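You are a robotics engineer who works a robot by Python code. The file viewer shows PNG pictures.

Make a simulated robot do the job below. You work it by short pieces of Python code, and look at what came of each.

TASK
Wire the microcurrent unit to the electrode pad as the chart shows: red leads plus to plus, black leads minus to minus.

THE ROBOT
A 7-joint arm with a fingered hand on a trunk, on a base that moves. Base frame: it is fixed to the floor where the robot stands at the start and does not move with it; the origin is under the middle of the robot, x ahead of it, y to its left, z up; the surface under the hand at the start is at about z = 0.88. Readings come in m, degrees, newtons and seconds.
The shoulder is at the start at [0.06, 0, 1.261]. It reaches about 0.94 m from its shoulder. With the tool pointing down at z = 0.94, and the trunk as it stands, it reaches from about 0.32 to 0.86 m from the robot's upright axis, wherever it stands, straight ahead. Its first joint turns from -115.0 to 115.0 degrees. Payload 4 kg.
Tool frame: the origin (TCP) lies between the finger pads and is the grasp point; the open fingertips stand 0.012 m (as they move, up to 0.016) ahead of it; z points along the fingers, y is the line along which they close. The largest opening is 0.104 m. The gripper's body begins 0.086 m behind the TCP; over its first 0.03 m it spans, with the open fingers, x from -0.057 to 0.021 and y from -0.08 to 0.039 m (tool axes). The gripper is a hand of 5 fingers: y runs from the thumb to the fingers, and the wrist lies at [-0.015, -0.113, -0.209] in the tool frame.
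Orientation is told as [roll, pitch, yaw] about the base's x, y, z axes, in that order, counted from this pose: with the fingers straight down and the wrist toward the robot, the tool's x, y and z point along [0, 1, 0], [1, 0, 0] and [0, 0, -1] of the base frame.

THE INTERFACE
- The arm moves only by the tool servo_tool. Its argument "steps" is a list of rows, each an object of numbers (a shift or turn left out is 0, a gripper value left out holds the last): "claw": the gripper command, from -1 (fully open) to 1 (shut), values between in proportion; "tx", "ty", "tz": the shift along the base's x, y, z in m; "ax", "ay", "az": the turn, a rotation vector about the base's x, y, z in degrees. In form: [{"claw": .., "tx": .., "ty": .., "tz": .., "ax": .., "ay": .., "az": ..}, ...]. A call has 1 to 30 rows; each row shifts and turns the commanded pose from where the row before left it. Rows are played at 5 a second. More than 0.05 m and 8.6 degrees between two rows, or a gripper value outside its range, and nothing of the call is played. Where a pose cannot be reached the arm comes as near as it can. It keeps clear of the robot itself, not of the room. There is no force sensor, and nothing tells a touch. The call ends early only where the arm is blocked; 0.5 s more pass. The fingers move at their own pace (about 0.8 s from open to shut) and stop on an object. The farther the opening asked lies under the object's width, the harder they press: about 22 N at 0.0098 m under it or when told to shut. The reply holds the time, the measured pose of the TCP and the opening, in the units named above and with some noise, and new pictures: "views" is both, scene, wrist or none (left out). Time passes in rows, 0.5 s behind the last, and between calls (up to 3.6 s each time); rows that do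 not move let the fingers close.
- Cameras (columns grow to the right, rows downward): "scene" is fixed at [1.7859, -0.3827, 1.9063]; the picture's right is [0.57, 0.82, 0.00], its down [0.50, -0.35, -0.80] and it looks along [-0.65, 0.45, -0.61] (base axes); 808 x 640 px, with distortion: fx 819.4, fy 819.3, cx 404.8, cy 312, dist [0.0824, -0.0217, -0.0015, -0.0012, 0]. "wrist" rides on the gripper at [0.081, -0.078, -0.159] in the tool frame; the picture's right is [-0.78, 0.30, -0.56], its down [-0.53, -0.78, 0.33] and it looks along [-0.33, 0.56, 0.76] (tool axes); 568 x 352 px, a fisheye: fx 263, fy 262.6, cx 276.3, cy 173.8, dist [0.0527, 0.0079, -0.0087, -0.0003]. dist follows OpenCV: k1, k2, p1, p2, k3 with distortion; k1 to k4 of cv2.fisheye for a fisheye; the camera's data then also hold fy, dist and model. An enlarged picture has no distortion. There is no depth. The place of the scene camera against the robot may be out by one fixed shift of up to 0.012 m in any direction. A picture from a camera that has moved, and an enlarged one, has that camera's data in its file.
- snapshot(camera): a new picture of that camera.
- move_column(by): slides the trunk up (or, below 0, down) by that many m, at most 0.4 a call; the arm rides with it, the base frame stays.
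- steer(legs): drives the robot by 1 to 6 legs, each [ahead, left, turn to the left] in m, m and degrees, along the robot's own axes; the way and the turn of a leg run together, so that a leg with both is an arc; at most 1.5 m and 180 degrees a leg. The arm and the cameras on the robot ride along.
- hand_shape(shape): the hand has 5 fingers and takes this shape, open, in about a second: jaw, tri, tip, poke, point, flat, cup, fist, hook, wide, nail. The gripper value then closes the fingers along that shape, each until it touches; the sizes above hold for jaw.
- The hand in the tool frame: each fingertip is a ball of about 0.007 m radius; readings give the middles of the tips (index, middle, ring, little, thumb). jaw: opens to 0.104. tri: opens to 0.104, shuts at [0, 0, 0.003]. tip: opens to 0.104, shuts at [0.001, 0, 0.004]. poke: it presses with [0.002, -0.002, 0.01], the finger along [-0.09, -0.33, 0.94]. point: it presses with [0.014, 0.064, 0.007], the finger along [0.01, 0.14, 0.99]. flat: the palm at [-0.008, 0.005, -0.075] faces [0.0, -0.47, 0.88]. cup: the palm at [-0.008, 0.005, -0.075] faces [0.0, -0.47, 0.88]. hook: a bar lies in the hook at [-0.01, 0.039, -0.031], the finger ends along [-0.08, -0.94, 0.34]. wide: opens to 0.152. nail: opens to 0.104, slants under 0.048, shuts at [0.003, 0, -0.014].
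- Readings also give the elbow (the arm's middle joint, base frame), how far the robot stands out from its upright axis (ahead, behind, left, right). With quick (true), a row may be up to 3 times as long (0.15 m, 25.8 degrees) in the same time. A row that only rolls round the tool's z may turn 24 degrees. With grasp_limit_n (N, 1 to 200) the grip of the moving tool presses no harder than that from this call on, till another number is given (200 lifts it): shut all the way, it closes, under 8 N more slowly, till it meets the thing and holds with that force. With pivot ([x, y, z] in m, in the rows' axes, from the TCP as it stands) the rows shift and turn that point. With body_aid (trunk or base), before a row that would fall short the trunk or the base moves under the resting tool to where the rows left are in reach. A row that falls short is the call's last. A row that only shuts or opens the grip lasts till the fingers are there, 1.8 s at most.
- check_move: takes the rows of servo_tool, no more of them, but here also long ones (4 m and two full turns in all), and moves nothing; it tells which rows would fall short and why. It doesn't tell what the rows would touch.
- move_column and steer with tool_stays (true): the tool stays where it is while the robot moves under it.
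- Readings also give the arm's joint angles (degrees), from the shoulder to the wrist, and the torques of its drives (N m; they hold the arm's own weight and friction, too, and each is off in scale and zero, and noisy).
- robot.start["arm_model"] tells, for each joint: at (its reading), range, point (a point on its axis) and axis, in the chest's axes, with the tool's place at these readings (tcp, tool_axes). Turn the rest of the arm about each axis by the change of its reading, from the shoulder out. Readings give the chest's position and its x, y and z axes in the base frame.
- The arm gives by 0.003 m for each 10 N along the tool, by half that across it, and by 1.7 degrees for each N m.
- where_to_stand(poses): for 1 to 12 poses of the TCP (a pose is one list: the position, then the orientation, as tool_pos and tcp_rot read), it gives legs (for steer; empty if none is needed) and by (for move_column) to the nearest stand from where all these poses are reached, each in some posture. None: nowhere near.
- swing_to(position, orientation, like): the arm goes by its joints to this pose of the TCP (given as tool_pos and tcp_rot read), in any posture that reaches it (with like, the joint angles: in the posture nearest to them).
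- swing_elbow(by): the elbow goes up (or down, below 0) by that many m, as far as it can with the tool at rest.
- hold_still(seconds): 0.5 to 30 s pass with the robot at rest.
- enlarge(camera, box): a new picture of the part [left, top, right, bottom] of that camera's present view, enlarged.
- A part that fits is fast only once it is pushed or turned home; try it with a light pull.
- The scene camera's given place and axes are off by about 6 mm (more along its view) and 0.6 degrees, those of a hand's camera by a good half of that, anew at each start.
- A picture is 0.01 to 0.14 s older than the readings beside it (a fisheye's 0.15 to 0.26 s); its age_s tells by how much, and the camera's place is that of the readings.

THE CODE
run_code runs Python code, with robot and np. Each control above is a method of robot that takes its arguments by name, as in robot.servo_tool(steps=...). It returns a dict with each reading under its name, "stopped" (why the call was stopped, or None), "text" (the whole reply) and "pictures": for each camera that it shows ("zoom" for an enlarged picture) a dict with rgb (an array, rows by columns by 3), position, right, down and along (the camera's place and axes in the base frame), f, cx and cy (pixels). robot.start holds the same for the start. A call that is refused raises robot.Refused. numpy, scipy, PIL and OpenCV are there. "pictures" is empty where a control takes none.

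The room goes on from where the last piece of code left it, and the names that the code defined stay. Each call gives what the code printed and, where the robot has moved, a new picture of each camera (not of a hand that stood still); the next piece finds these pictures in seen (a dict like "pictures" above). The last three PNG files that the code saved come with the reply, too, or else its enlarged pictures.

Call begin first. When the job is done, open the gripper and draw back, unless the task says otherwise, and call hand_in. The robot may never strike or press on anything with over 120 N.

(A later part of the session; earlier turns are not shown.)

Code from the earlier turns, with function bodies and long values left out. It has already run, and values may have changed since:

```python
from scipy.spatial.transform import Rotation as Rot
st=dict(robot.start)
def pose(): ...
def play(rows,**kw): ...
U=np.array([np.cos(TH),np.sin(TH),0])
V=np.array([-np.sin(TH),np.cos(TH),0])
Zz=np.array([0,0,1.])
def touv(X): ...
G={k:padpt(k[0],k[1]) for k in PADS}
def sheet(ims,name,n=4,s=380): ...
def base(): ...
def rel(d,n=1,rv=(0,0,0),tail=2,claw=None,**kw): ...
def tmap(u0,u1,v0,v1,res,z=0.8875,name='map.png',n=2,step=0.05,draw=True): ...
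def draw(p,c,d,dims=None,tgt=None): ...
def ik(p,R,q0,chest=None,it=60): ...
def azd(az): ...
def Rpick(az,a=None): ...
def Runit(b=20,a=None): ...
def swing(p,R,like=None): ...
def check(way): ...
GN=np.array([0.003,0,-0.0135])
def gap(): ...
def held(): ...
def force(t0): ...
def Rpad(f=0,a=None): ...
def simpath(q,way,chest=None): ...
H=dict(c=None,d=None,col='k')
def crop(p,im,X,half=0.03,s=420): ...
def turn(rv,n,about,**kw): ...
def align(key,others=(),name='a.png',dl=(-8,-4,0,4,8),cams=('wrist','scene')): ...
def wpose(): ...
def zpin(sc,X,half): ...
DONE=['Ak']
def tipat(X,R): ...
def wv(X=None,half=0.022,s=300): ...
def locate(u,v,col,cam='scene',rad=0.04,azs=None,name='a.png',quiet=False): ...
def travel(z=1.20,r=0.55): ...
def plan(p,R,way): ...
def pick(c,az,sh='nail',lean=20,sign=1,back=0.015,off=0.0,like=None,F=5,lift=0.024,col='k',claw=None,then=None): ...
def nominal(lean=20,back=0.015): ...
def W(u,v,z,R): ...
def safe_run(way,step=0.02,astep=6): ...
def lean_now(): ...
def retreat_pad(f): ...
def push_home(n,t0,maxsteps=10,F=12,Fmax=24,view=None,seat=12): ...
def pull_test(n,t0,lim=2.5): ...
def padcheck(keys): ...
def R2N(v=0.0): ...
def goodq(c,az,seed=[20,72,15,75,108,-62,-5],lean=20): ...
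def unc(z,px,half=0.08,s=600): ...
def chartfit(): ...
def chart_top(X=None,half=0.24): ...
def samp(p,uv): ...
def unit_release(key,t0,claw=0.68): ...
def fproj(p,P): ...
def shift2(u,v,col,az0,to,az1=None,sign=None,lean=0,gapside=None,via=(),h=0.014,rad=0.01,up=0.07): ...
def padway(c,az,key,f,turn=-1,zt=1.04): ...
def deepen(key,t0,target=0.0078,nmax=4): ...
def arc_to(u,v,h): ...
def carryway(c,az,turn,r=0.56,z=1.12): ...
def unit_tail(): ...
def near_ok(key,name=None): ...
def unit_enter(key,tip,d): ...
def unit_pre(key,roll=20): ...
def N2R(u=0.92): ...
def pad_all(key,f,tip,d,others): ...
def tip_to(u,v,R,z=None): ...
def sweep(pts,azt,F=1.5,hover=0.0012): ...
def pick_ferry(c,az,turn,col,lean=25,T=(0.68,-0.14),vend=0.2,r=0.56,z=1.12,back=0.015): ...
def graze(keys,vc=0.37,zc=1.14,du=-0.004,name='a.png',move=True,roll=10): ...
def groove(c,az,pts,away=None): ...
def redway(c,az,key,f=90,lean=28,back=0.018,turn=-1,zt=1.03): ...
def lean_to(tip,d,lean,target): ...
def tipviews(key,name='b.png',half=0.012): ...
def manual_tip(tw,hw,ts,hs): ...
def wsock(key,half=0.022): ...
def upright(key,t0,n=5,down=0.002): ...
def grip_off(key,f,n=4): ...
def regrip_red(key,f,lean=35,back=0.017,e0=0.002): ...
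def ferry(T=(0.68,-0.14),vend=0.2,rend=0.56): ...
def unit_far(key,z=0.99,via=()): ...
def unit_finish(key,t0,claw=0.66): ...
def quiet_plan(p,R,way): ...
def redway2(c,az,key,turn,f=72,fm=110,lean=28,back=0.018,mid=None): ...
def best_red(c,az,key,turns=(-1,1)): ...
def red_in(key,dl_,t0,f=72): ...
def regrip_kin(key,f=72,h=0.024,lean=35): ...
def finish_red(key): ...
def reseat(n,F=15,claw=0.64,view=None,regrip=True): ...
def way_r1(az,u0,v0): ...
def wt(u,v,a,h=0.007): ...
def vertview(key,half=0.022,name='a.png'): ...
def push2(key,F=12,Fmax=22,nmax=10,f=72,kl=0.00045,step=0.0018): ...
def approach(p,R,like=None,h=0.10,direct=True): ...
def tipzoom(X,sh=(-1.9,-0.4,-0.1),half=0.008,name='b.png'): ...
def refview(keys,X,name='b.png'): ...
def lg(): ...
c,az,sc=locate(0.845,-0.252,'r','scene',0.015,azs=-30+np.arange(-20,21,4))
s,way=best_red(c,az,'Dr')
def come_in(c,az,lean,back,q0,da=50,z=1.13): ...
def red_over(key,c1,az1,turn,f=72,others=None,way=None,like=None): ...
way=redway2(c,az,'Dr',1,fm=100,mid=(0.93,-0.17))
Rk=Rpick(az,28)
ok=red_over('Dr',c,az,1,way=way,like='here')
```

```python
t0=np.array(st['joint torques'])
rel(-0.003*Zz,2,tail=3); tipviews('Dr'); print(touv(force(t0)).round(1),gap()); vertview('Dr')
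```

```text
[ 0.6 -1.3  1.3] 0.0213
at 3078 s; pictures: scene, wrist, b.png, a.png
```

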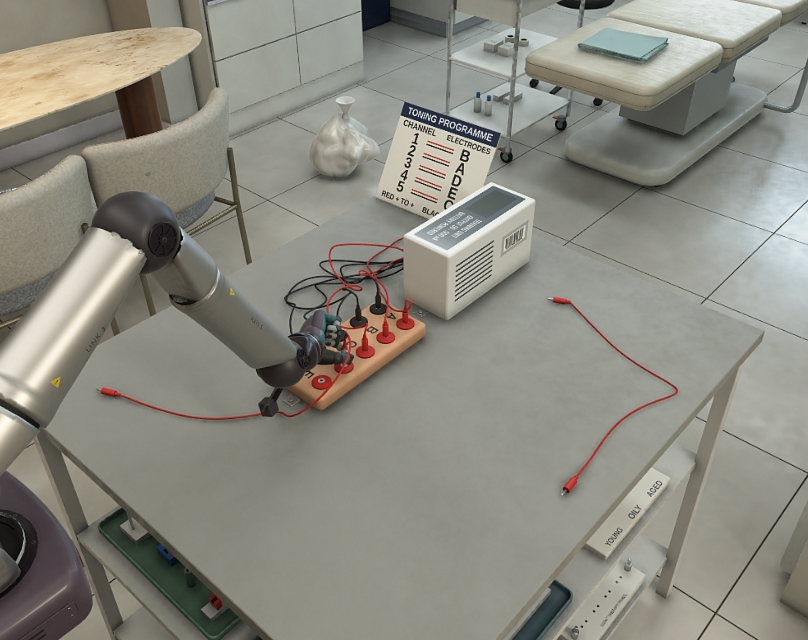

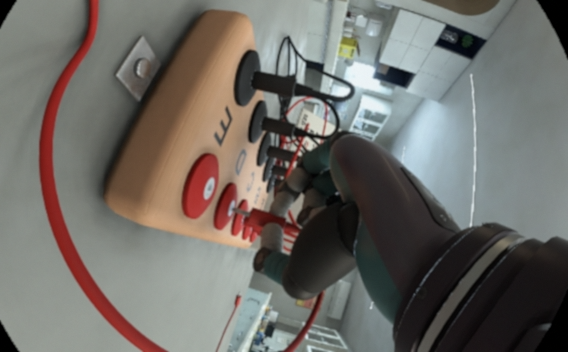

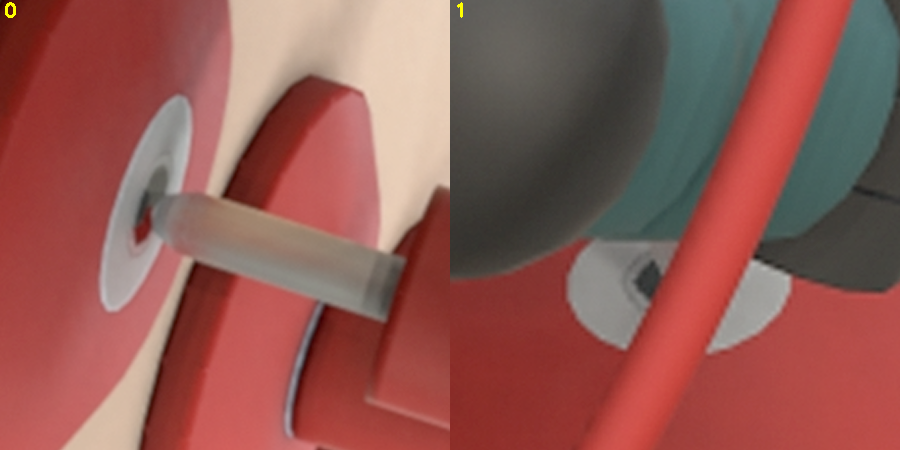

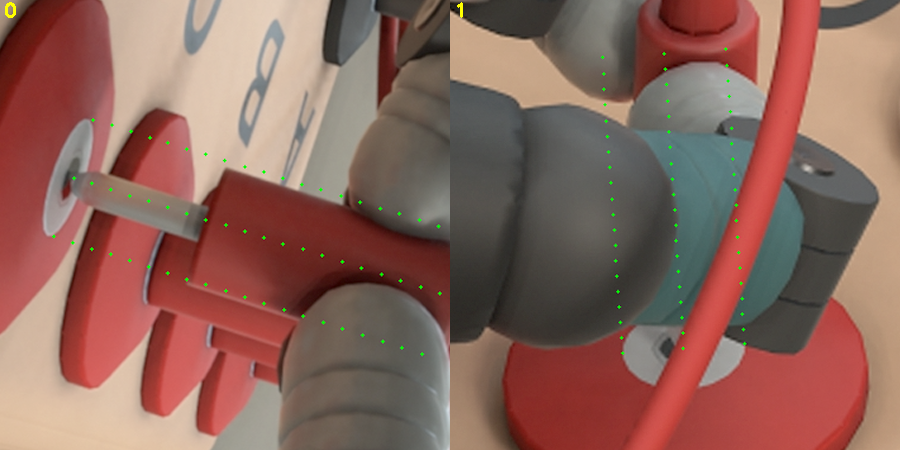

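```python
rel(-0.0006*U-0.0004*V,1,tail=2)
upright('Dr',t0,n=4,down=0.003); vertview('Dr',name='b.png'); grip_off('Dr',72,2)
```

```text
[ 0.2 -0.2  0.5] 0.021 [-0.1 -3.3  0. ]
[ 0.2  0.4 -0. ] 0.021
[ 0.5 -0.2  1.4] 0.021
[ 0.9 -1.9  3.6] 0.021
[ 0.4 -2.4  4.5] 0.021
grip centre: along f -5.7, left 0.7, up 26.6 mm
at 3083 s; pictures: scene, wrist, a.png, b.png
```

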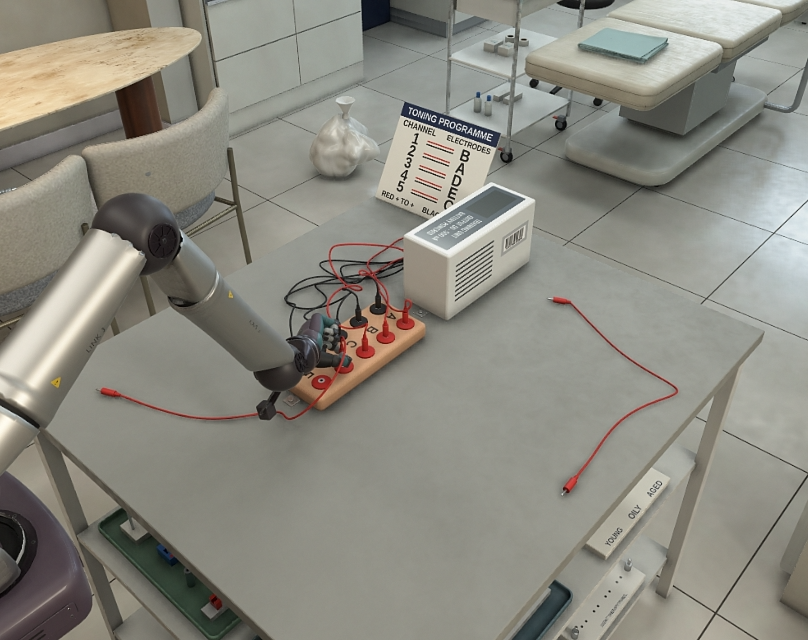

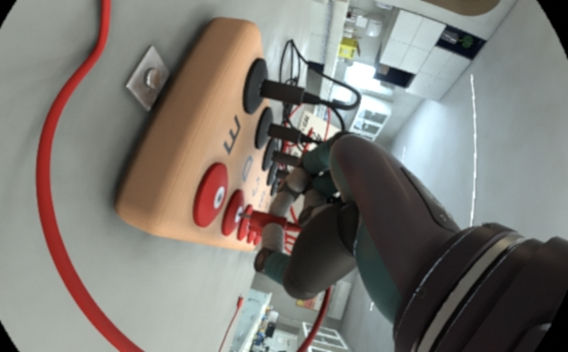

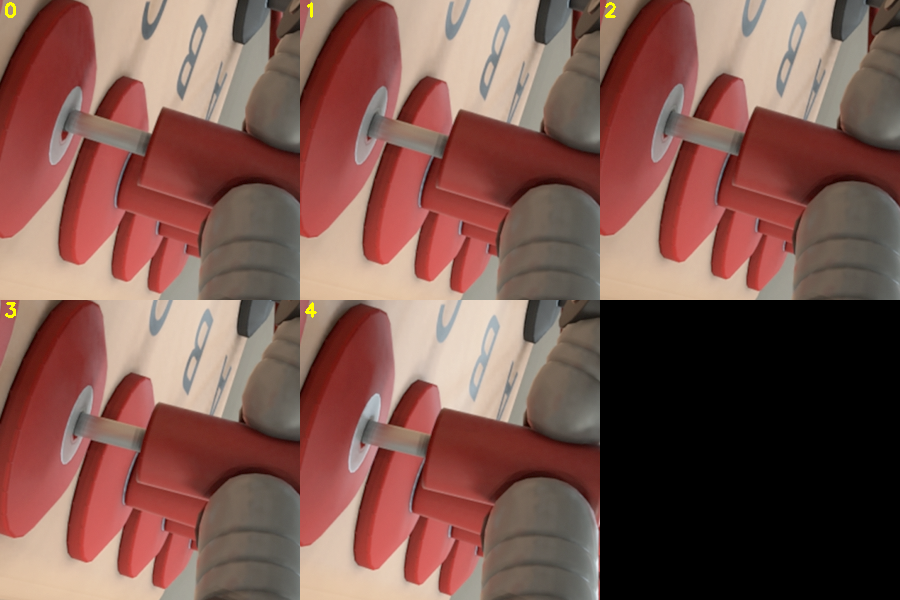

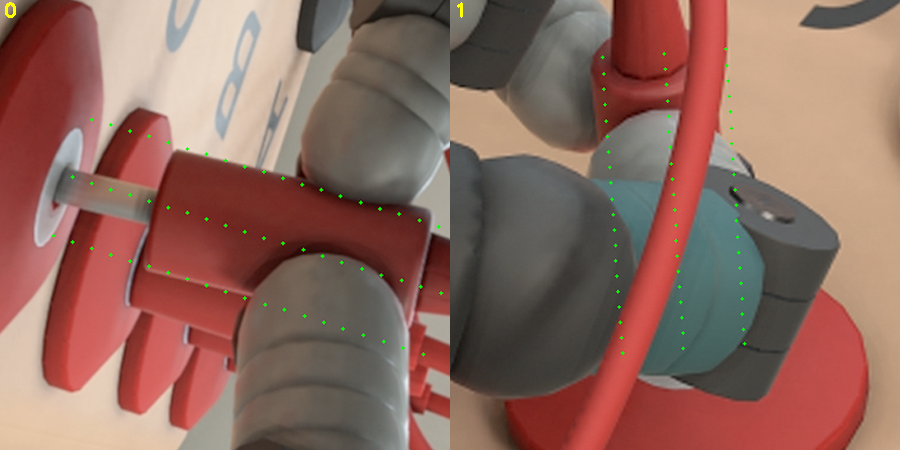

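```python
rel(0.0013*U+0.0002*V,1,tail=1); print(touv(force(t0)).round(1),gap())
for i in range(3):
    rel(-0.001*Zz,1,tail=1); f=touv(force(t0)); print(f.round(1),gap())
    if gap()<0.0195 or f[2]>5: break
vertview('Dr'); grip_off('Dr',72,2)
```

```text
[-0.2 -0.9  2.7] 0.0204
[-0.3 -2.6  4.8] 0.0204
[-0.2 -1.9  5.3] 0.02
grip centre: along f -3.8, left -0.3, up 25.4 mm
at 3086 s; pictures: scene, wrist, a.png
```

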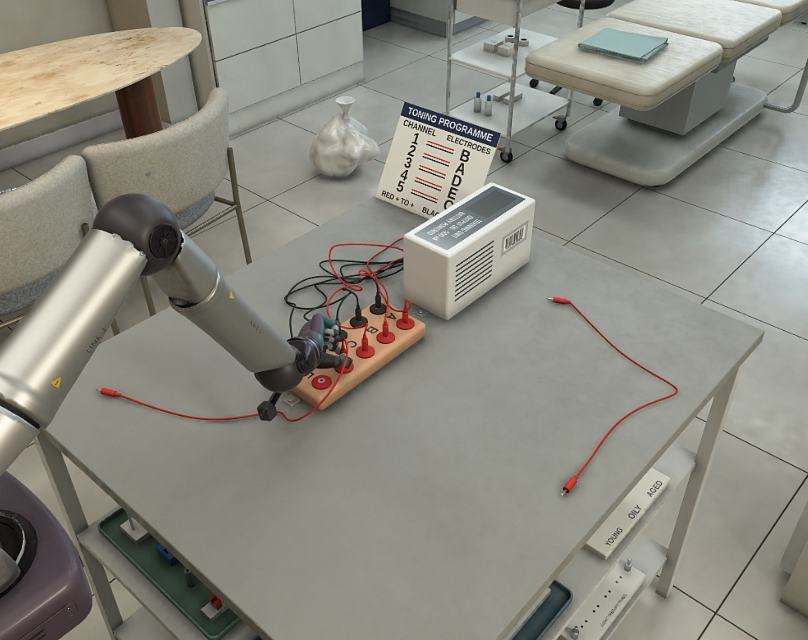

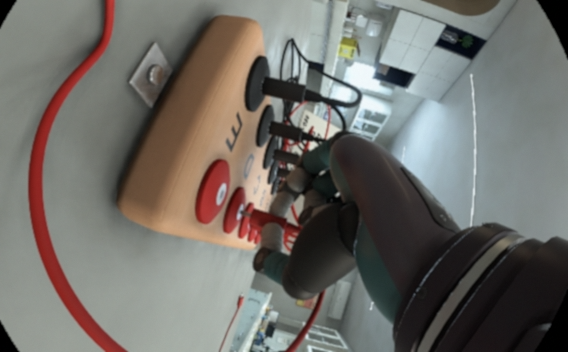

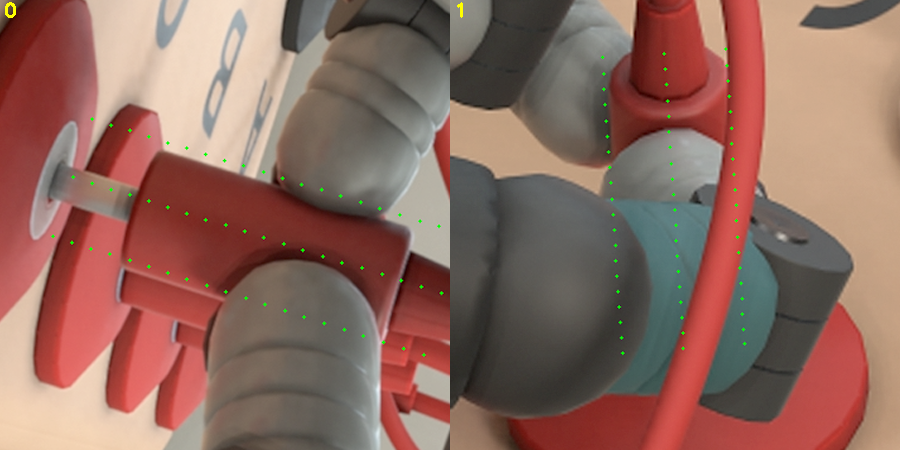

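```python
rel(-0.001*Zz,1,tail=1); print(touv(force(t0)).round(1),gap())
ok=regrip_kin('Dr',h=0.023); print(ok); vertview('Dr')
```

```text
[ 0.3 -2.1  4. ] 0.02
grip centre: along f -4.9, left -0.5, up 23.7 mm
grip centre: along f -1.1, left -0.1, up 24.4 mm
gap 0.0217
True
at 3095 s; pictures: scene, wrist, a.png
```

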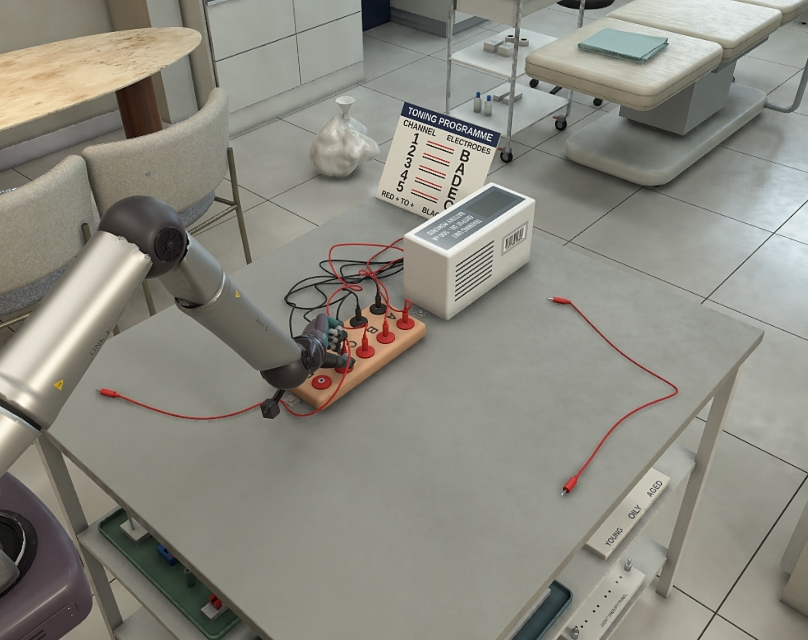

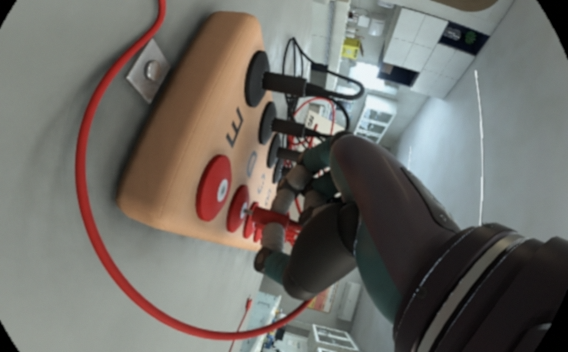

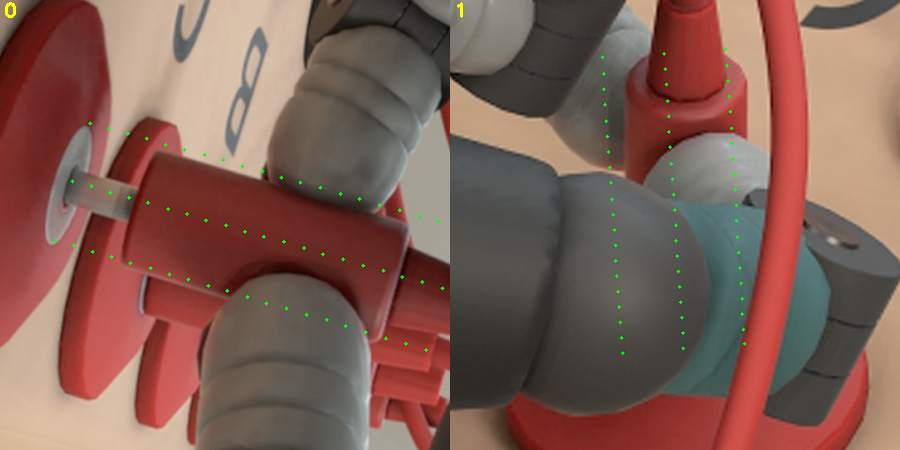

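```python
rel(-0.0007*V,1,tail=1)
t0=push2('Dr',F=14,Fmax=22,nmax=12); vertview('Dr',name='b.png')
```

```text
[(2.6, [0.9, -3.3, 3.7], 21.0), (1.9, [0.1, -5.3, 7.6], 21.1), (2.3, [1.0, -6.7, 10.1], 21.1), (3.6, [0.4, -7.5, 13.1], 21.1), (5.0, [0.4, -8.0, 14.7], 21.1), (6.0, [0.5, -9.4, 17.1], 21.1), (6.5, [0.7, -10.9, 19.1], 20.9), (9.4, [0.2, -7.4, 13.1], 20.9), 'snap', (9.5, [-0.5, -8.8, 17.1], 20.9)]
at 3102 s; pictures: scene, wrist, a.png, b.png
```

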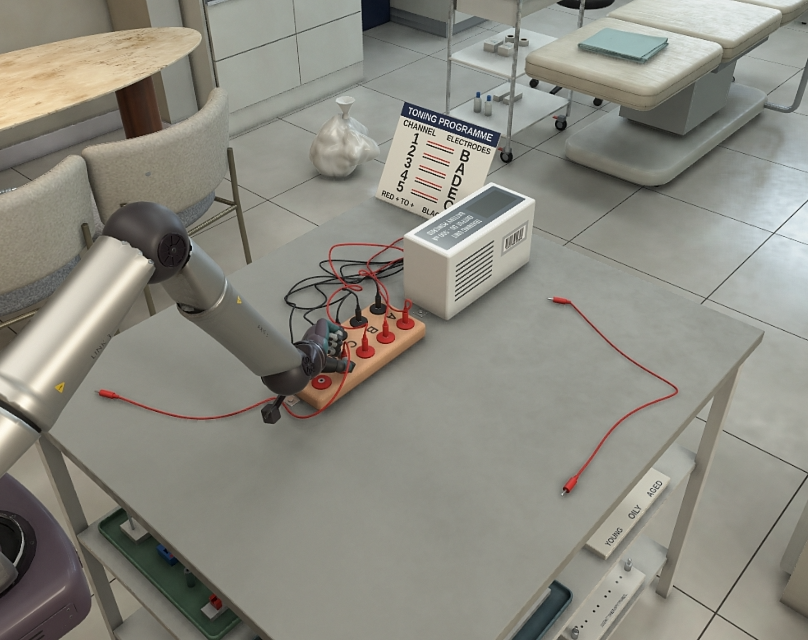

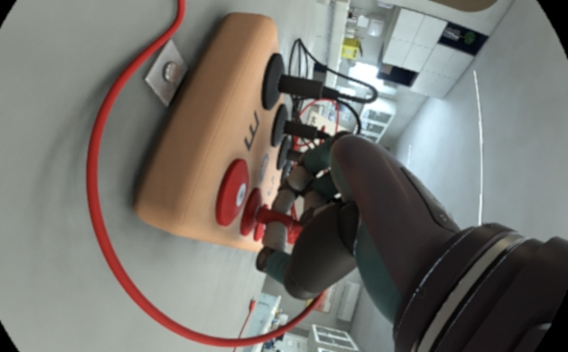

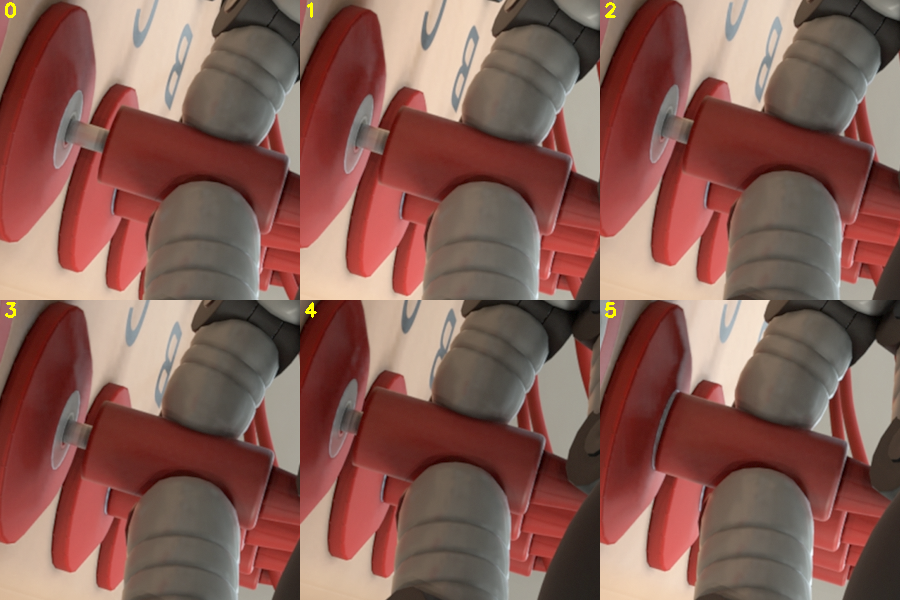

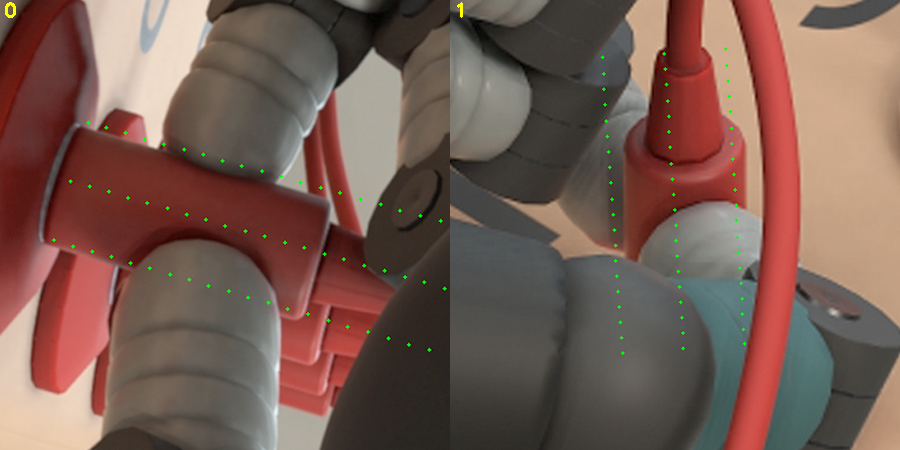

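```python
okp=pull_test(-Zz,t0); play([{'claw':0.64},{},{}]); print(okp); vertview('Dr',name='b.png')
rel(-0.035*azd(88)+0.012*Zz,5); rel(-0.02*azd(80)+0.012*Zz,3)
```

```text
pull [(0.0, 14.4), (-0.2, 11.0), (-0.5, 9.2), (-0.3, 5.5), (-0.7, 3.3), (-0.5, 3.1), (-2.1, -0.1), (-1.8, -0.9), (-1.9, -4.3)] gap 0.0202
True
at 3111 s; pictures: scene, wrist, b.png
```

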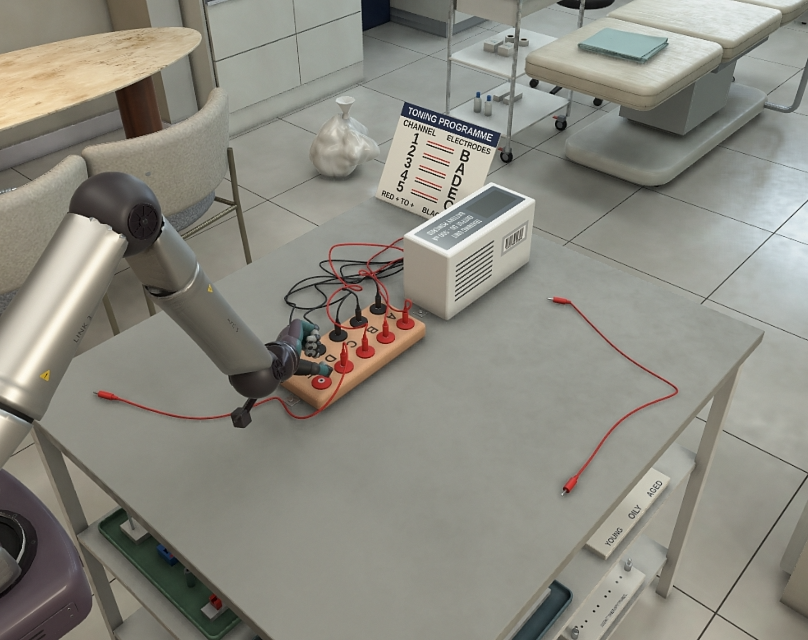

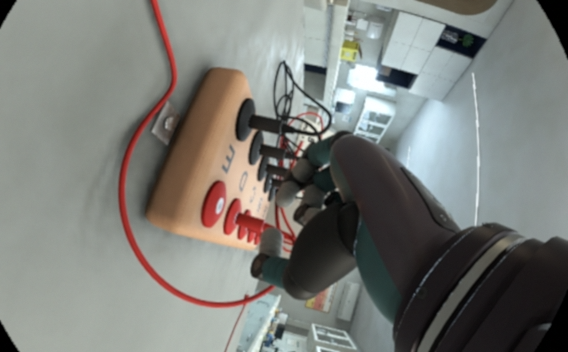

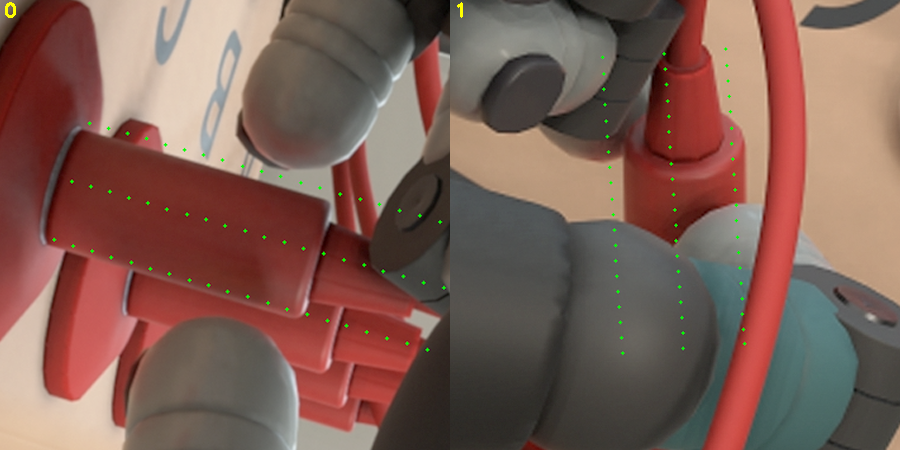

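```python
rel(0.10*Zz-0.02*V,5); rel(0.12*Zz-0.05*V,4); travel(r=0.42,z=1.25); print(padcheck(['Br','Cr','Dr'])); DONE.append('Dr')
tmap(0.42,1.05,-0.46,0.1,0.0008)
R2N(-0.30)
```

```text
t 3117.4 uvz [ 0.9434 -0.3435  1.2496] rot [0.0, -0.1, 102.3] open 0.0189 q [3.1, -13.0, -1.0, 124.3, 4.3, 31.7, -6.9]
Br shoulder gap mm [-0.3] axis [ 0.007  0.001 -1.   ] ['22/40+0']
Cr shoulder gap mm [-0.3] axis [-0.012 -0.004 -1.   ] ['22/40+1']
Dr shoulder gap mm [0.1] axis [ 0.01   0.04  -0.999] ['11/40+4']
[-0.0003, -0.0003, 0.0001]
t 3119.7 uvz [ 0.9468 -0.2112  1.1996] rot [0.0, -0.1, 102.3] open 0.0189 q [2.4, 12.5, -0.5, 108.0, 4.7, 22.4, -6.5]
base [ 0.935 -0.797 90.3  ] out [0.611, 0.276, 0.276, 0.276]
base [ 0.074 -0.807 90.9  ] out [0.612, 0.276, 0.276, 0.276]
base [ 0.06 -0.8  -1.  ] out [0.612, 0.276, 0.276, 0.276]
base [ 0.103 -0.297 -1.2  ] out [0.612, 0.276, 0.276, 0.276]
at 3133 s; pictures: scene, wrist, c.png, map.png
```

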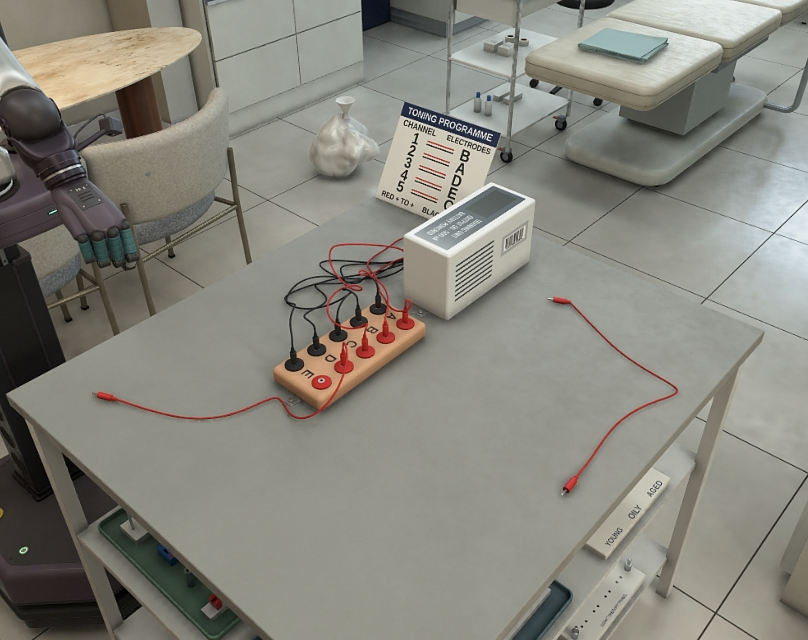

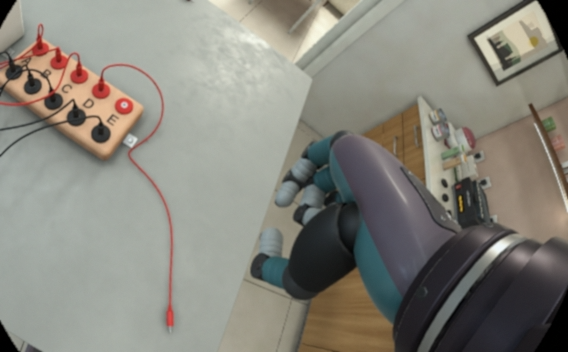

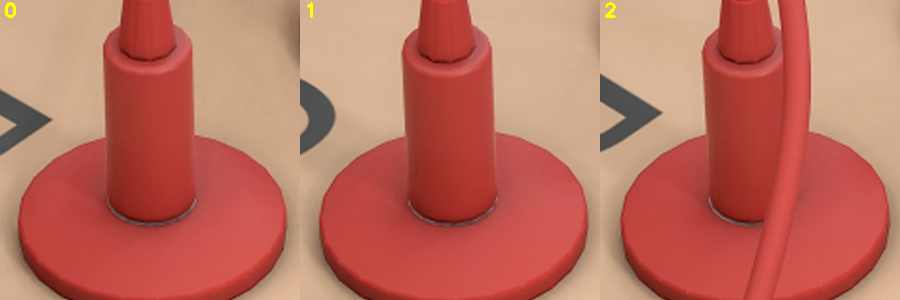

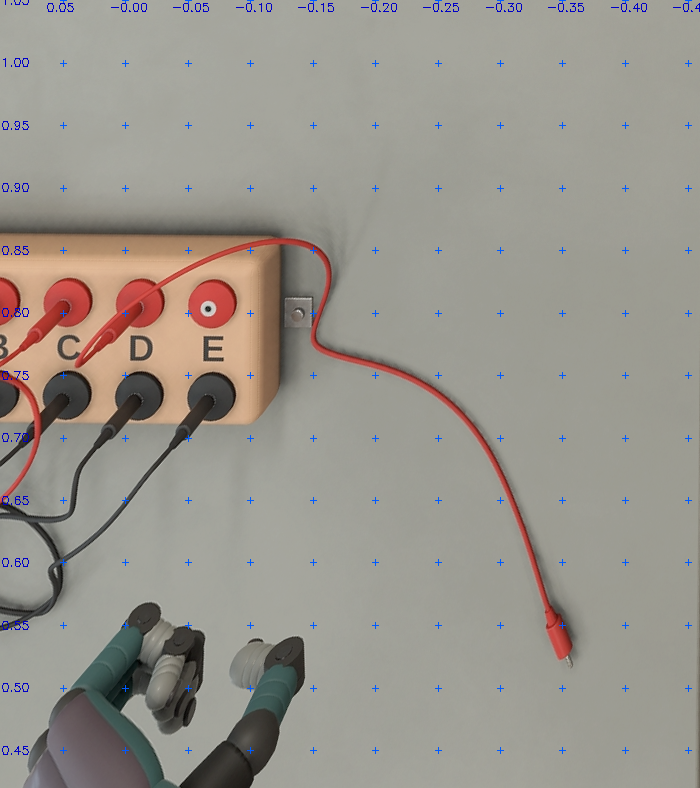

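```python
c,az,s=locate(0.541,-0.347,'r',rad=0.015,azs=np.arange(180,221,4)); az%=360
nominal(); u0,v0=touv(c-0.016*azd(az))[:2]
way=[W(u0+0.01,v0,0.96,Rpick(az-5,22)),W(0.65,-0.33,1.09,Rpick(az-50,20)),W(0.75,-0.30,1.18,Rpick(az-100,20)),W(0.75,-0.26,1.26,Rpick(az-150,20)),W(0.73,-0.235,1.29,Rpick(0,20))]
Rk=Rpick(az,25); ql=plan(c-0.016*azd(az)-Rk@GN,Rk,way+unit_tail())
if ql is not None:
    ok=pick(c,az,like=ql,col='r',lean=25,back=0.0165); ims=[wv()]
    if ok:
        for w in way:
            ok=safe_run([w],step=0.02); ims.append(wv()); print(gap())
            if not ok: break
    sheet(ims,'a.png',n=3,s=300)
```

```text
scene plug mid [ 0.5414 -0.3475] az 201.6 score 1.30 err 0.09
plan 24 [  26.   76.   24.   72.   -5.   74. -112.] [-55.  81. -49.  69.  16.  47. 125.] 40 0.0 1.3
plan -625 [ -10.   80.  -35.   72. -129.  -88.   35.] [ -59.  113. -105.   69.  -96.  -75.  172.] 0 0.607 1.11
t 3136.6 uvz [ 0.5417 -0.3472  1.1791] rot [24.9, -0.1, 125.1] open 0.0189 q [29.7, 41.6, 29.3, 77.8, 5.8, 101.0, -106.0]
t 3138.4 uvz [ 0.5416 -0.3489  0.9733] rot [25.1, 0.2, 125.1] open 0.0189 q [27.0, 62.6, 24.6, 79.3, -1.5, 79.9, -111.0]
t 3140.8 uvz [ 0.5664 -0.3381  0.9191] rot [25.0, 0.2, 125.0] open 0.0215 q [23.6, 71.8, 23.7, 70.6, -2.5, 78.9, -110.8]
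scene plug mid [ 0.5466 -0.3452] az 199.4 score 0.67 err 0.07
wrist plug mid [ 0.54   -0.3482] az 202.0 score 1.29 err 0.11
t 3142.3 uvz [ 0.5387 -0.3452  0.8886] rot [25.0, -0.3, 125.5] open 0.0215 q [25.5, 73.6, 22.9, 74.4, -3.7, 74.5, -113.2]
touch [(0.8757, np.float64(-0.2)), (0.8733, np.float64(0.2)), (0.8733, np.float64(0.0)), (0.8731, np.float64(4.4))]
gap 0.0216 0.0223 open 0.0067
t 3150.3 uvz [ 0.5505 -0.347   0.9475] rot [22.1, 0.0, 119.9] open 0.0067 q [29.1, 65.2, 25.4, 79.2, 0.0, 74.3, -110.6]
0.0223
t 3153.1 uvz [ 0.65   -0.3285  1.076 ] rot [20.2, 0.0, 74.9] open 0.0067 q [34.3, 51.2, 27.7, 79.2, 21.4, 64.1, -81.8]
0.0223
t 3156.1 uvz [ 0.7507 -0.2969  1.1644] rot [19.6, -0.1, 25.5] open 0.0067 q [23.5, 36.7, 18.9, 84.0, 32.3, 36.1, -40.0]
0.0223
t 3159.7 uvz [ 0.7499 -0.26    1.248 ] rot [20.0, 0.2, -25.2] open 0.0067 q [-31.8, 23.9, -33.2, 91.1, 1.8, 28.7, 48.3]
0.0223
t 3162.5 uvz [ 0.7329 -0.2358  1.2734] rot [20.3, -0.1, -76.4] open 0.0067 q [-55.7, 42.3, -60.5, 73.4, -3.5, 67.3, 104.3]
0.0223
at 3163 s; pictures: scene, wrist, w.png, a.png
```

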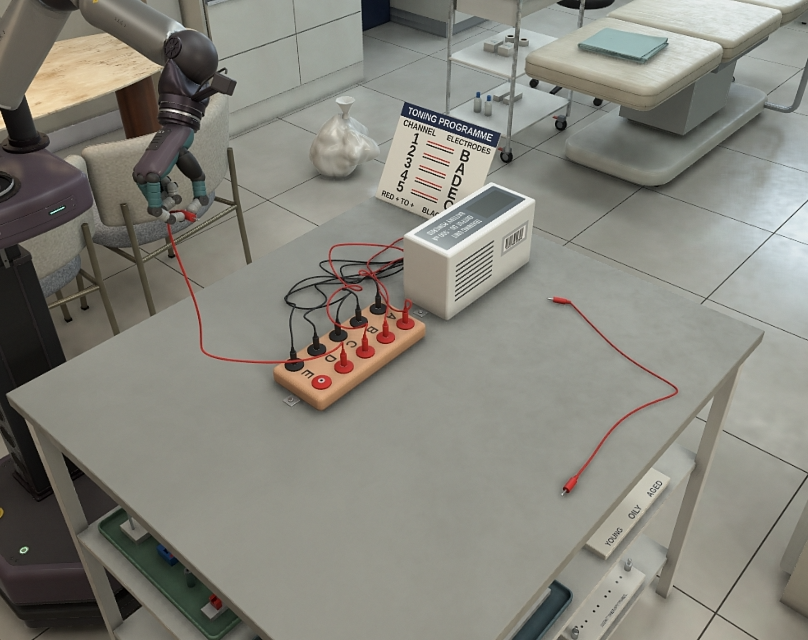

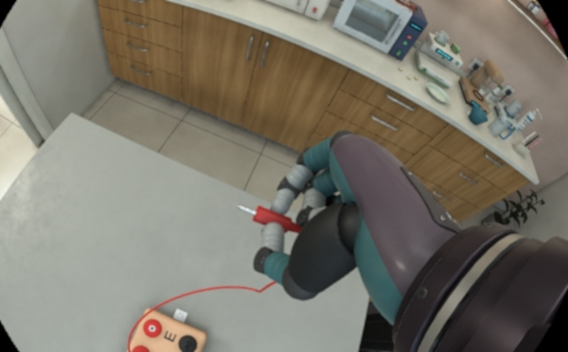

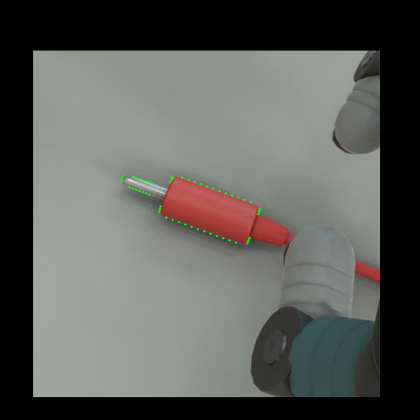

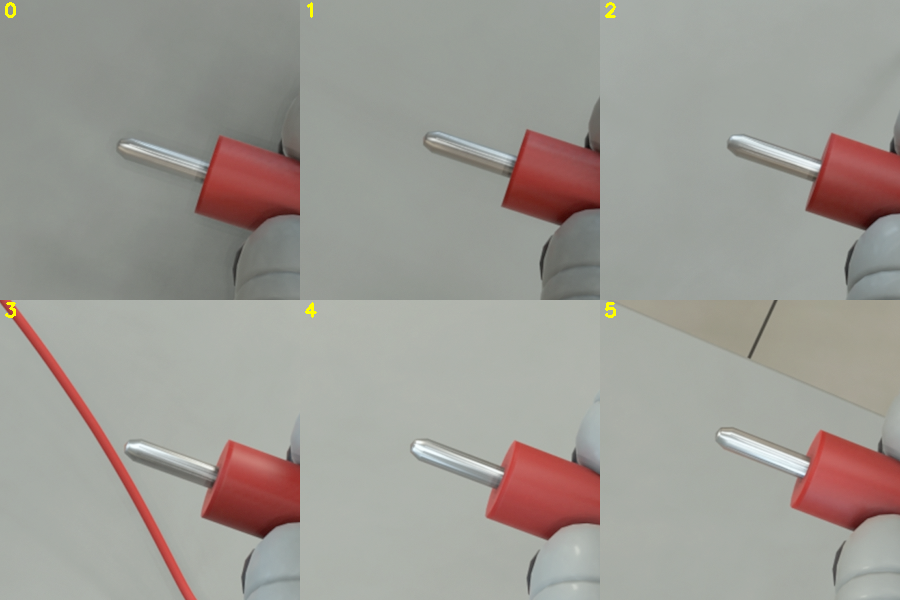

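```python
r=arc_to(0.10,-0.14,0); print(base(),touv(pose()[0]),gap())
ok=safe_run([W(0.715,-0.08,1.33,Rpick(0,20))])
r=arc_to(0.095,0.08,0); print(base(),touv(pose()[0]),gap())
ok=ok and safe_run([W(0.69,0.12,1.29,Rpick(0,20))])
r=arc_to(0.09,0.22,0); print(base(),touv(pose()[0]),gap())
ok=ok and held() and unit_far('3r',via=[(0.67,0.31,1.19),(0.63,0.33,1.09)],z=1.0); print(ok,gap())
```

```text
(np.float64(0.09746548920966772), np.float64(-0.14105009185789333), -0.40000000000000036) [ 0.7291 -0.0686  1.2741] 0.0223
t 3166.1 uvz [ 0.7161 -0.0821  1.3175] rot [20.1, -0.2, -76.7] open 0.0067 q [-56.3, 38.7, -62.5, 71.6, -5.2, 72.0, 102.6]
(np.float64(0.09167474694926304), np.float64(0.07856984645389467), 0.0) [0.7119 0.1422 1.3161] 0.0223
t 3169.8 uvz [0.692  0.1185 1.2765] rot [20.1, -0.3, -76.4] open 0.0067 q [-59.4, 37.1, -63.9, 82.5, -6.7, 63.7, 104.5]
(np.float64(0.0860605840392075), np.float64(0.2145372365693902), 0.5) [0.69   0.2611 1.2764] 0.0223
t 3177.1 uvz [0.587  0.3201 0.9916] rot [20.1, 20.0, -76.5] open 0.0067 q [-56.3, 47.1, -42.0, 114.6, 16.9, 20.6, 110.9]
front [17.4 -3.7 -7.5] lean 12.5 side -4.9 back 15.5 off [-0.6 -0.4  2.7] skew 1.0 ['27/32+7', '28/29+7'] gap 0.0223
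   pnp 3r 4r rot [ 0.   -0.01  0.01] shift [-1.5  0.   0.4] res 0.01
   dist 187.1 skew 0.1 front [17.1 -3.4 -6.7]
[0.6131 0.3196 1.0067] [0.9876 0.0362 0.1527]
True 0.0223
at 3177 s; pictures: scene, wrist, c.png
```

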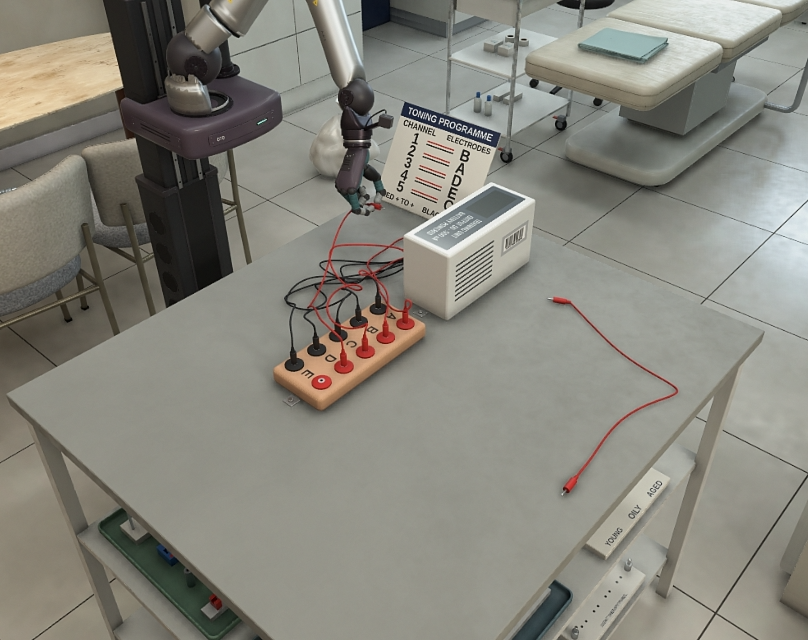

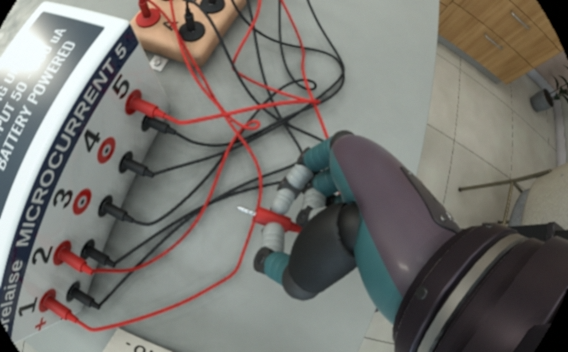

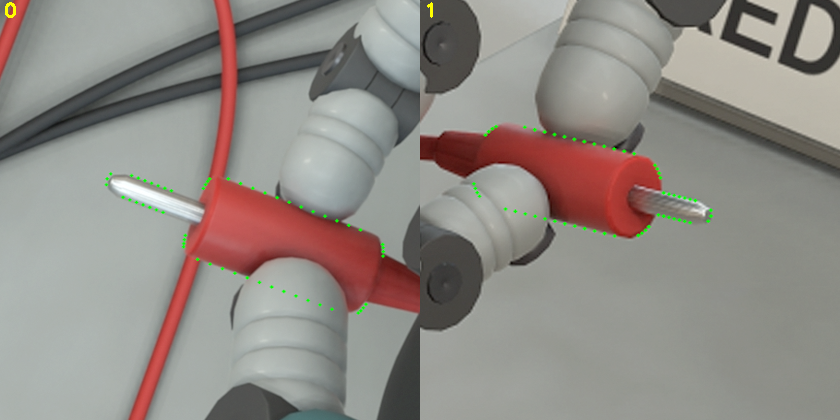

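```python
tip,d=unit_pre('3r',roll=14); print(None if tip is None else (touv(tip-G['3r'])*1000, touv(d)), gap())
```

```text
t 3180.9 uvz [0.6699 0.3719 0.9552] rot [13.1, 13.9, -82.0] open 0.0067 q [-52.7, 64.2, -42.3, 85.1, 16.9, 44.7, 118.0]
   pnp 3r 4r rot [-0.01 -0.01  0.  ] shift [-1.1  0.6  0.2] res 0.00
   tip-socket uvz mm [-49.7   0.9  -1.9] axis [ 1.    -0.004  0.028] ['27/28+0'] gap 0.0223
   pnp: no rings
   tip-socket uvz mm [-36.1  -1.4  -0.1] axis [ 1.    -0.     0.026] ['26/27+2'] gap 0.0223
None 0.0223
at 3182 s; pictures: scene, wrist, b.png
```

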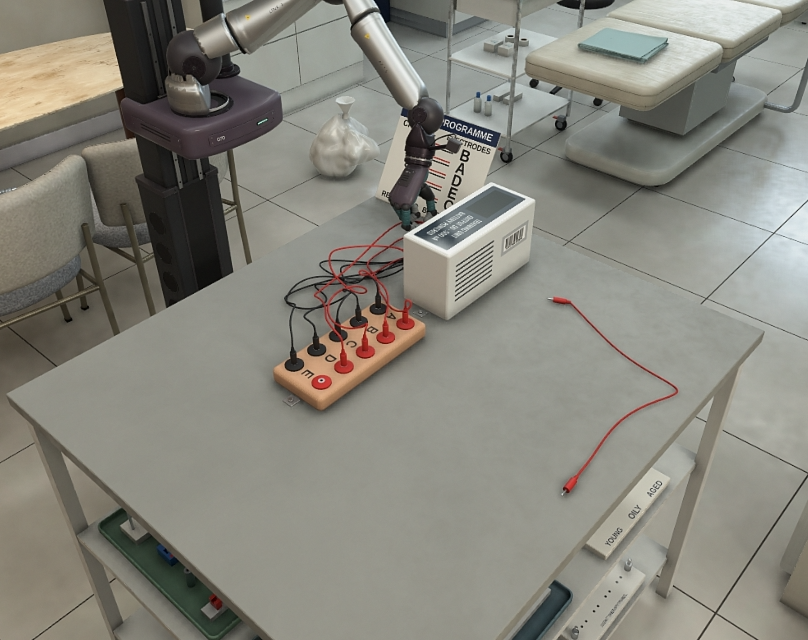

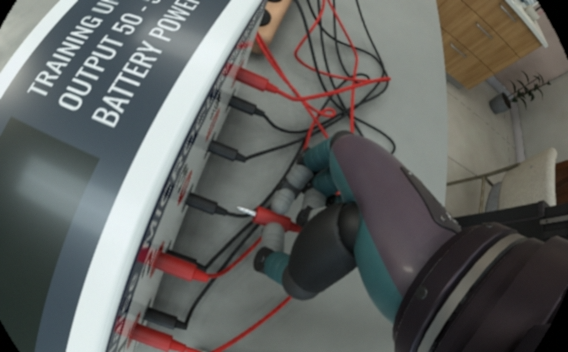

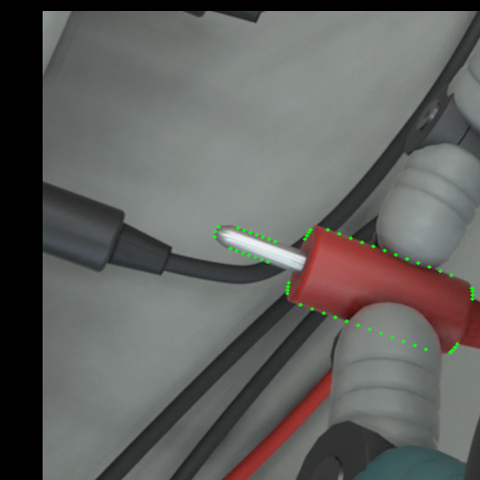

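```python
g=G['3r']; refview(['3k','4k'],g-0.037*U,name='a.png'); tipzoom(g-0.037*U,sh=(0,0,0),half=0.012)
```

```text
3k apparent v offset, width [[-1.05, 11.9], [-0.95, 11.9], [-0.95, 11.9]]
4k apparent v offset, width [[-1.35, 12.5], [-1.25, 12.5], [-1.25, 12.5]]
[[-17.6911  -6.3136   2.7254]
 [ -6.261   17.7535  -2.2417]]
at 3182 s; pictures: a.png, b.png
```

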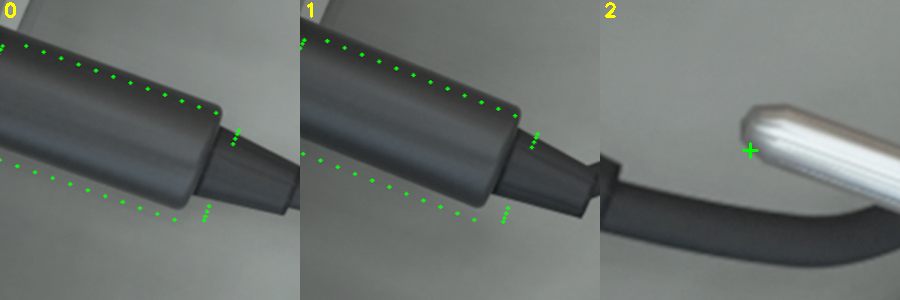

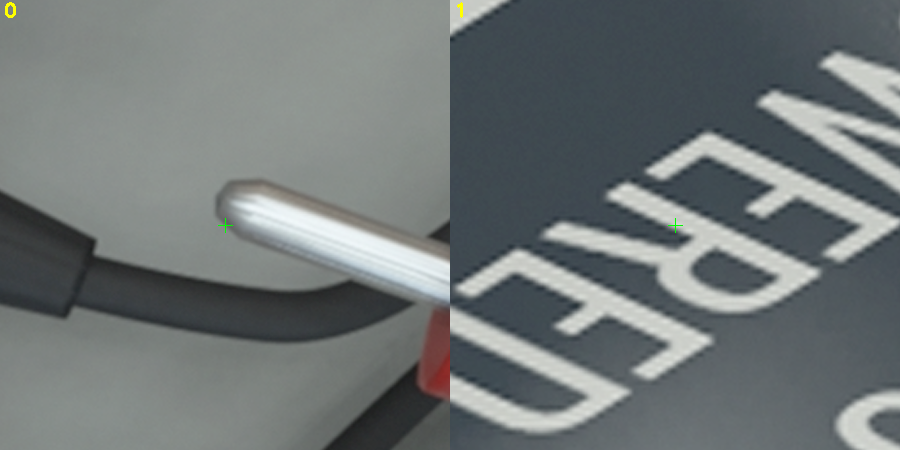

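```python
t0=unit_enter('3r',g-0.0373*U,d); print(gap())
```

```text
pnp: no rings
   tip-socket uvz mm [-32.4  -1.2  -1.2] axis [ 1.    -0.001  0.028] ['25/27+5'] gap 0.0223
[(-1.5, [0.3, 0.1, -0.1], 22.3), (0.0, [0.2, 0.0, 0.0], 22.3), (1.5, [-0.6, 0.2, 0.1], 22.3), (3.0, [-0.9, -0.2, -0.3], 22.3), (4.5, [-2.8, -0.0, 0.6], 22.3), (6.0, [-4.2, 0.3, 0.9], 22.3)]
0.0223
at 3188 s; pictures: scene, wrist, a.png
```

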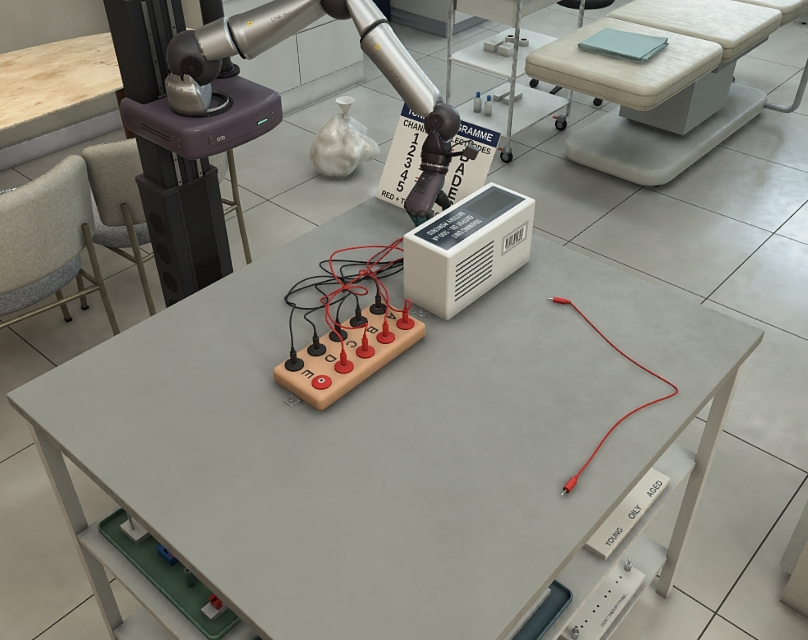

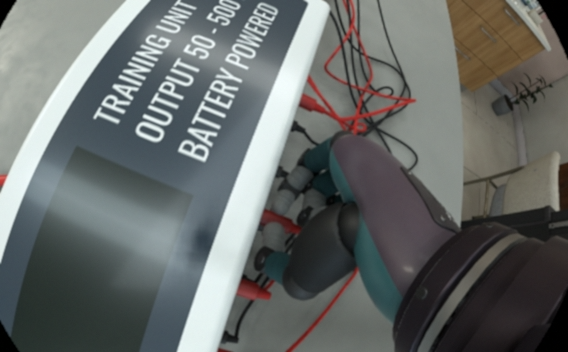

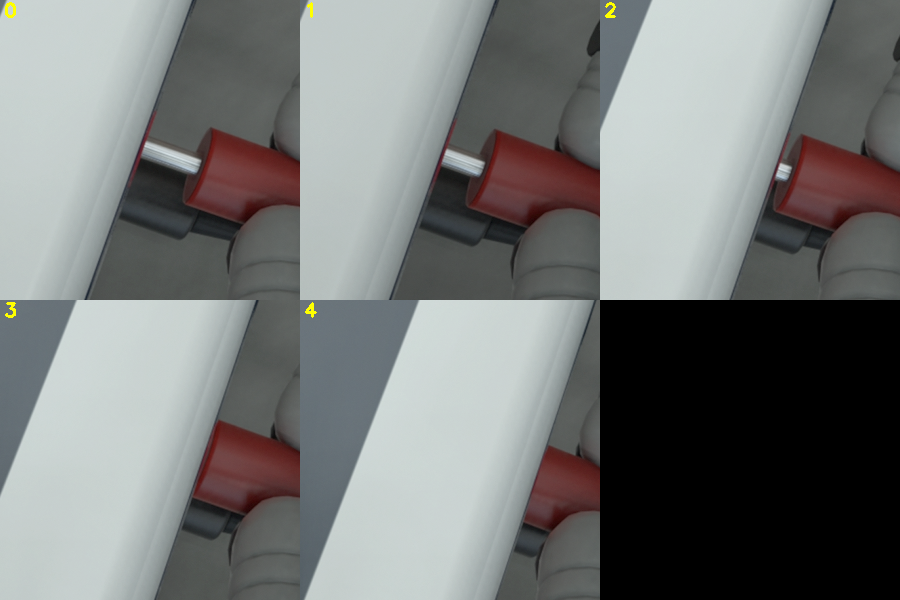

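```python
p,R=pose(); about=p+R@(H['g']+np.array([0,0,0.001])); rv=Rot.from_matrix(Runit(14,24)@Runit(14,13).T).as_rotvec(degrees=True)
turn(rv,4,about); print(gap(),touv(force(t0)).round(1))
X=g-0.015*U; sc=wpose(); z=zpin(sc,X,0.04); sheet([crop(z,draw(z,g-0.008*U,U),X,0.028,450)],'a.png',n=1,s=450); o=grip_off('3r',0,4)
```

```text
0.0224 [-0.6  0.9  0.9]
grip centre: along f -22.0, left -0.8, up 3.6 mm
at 3192 s; pictures: scene, wrist, a.png
```

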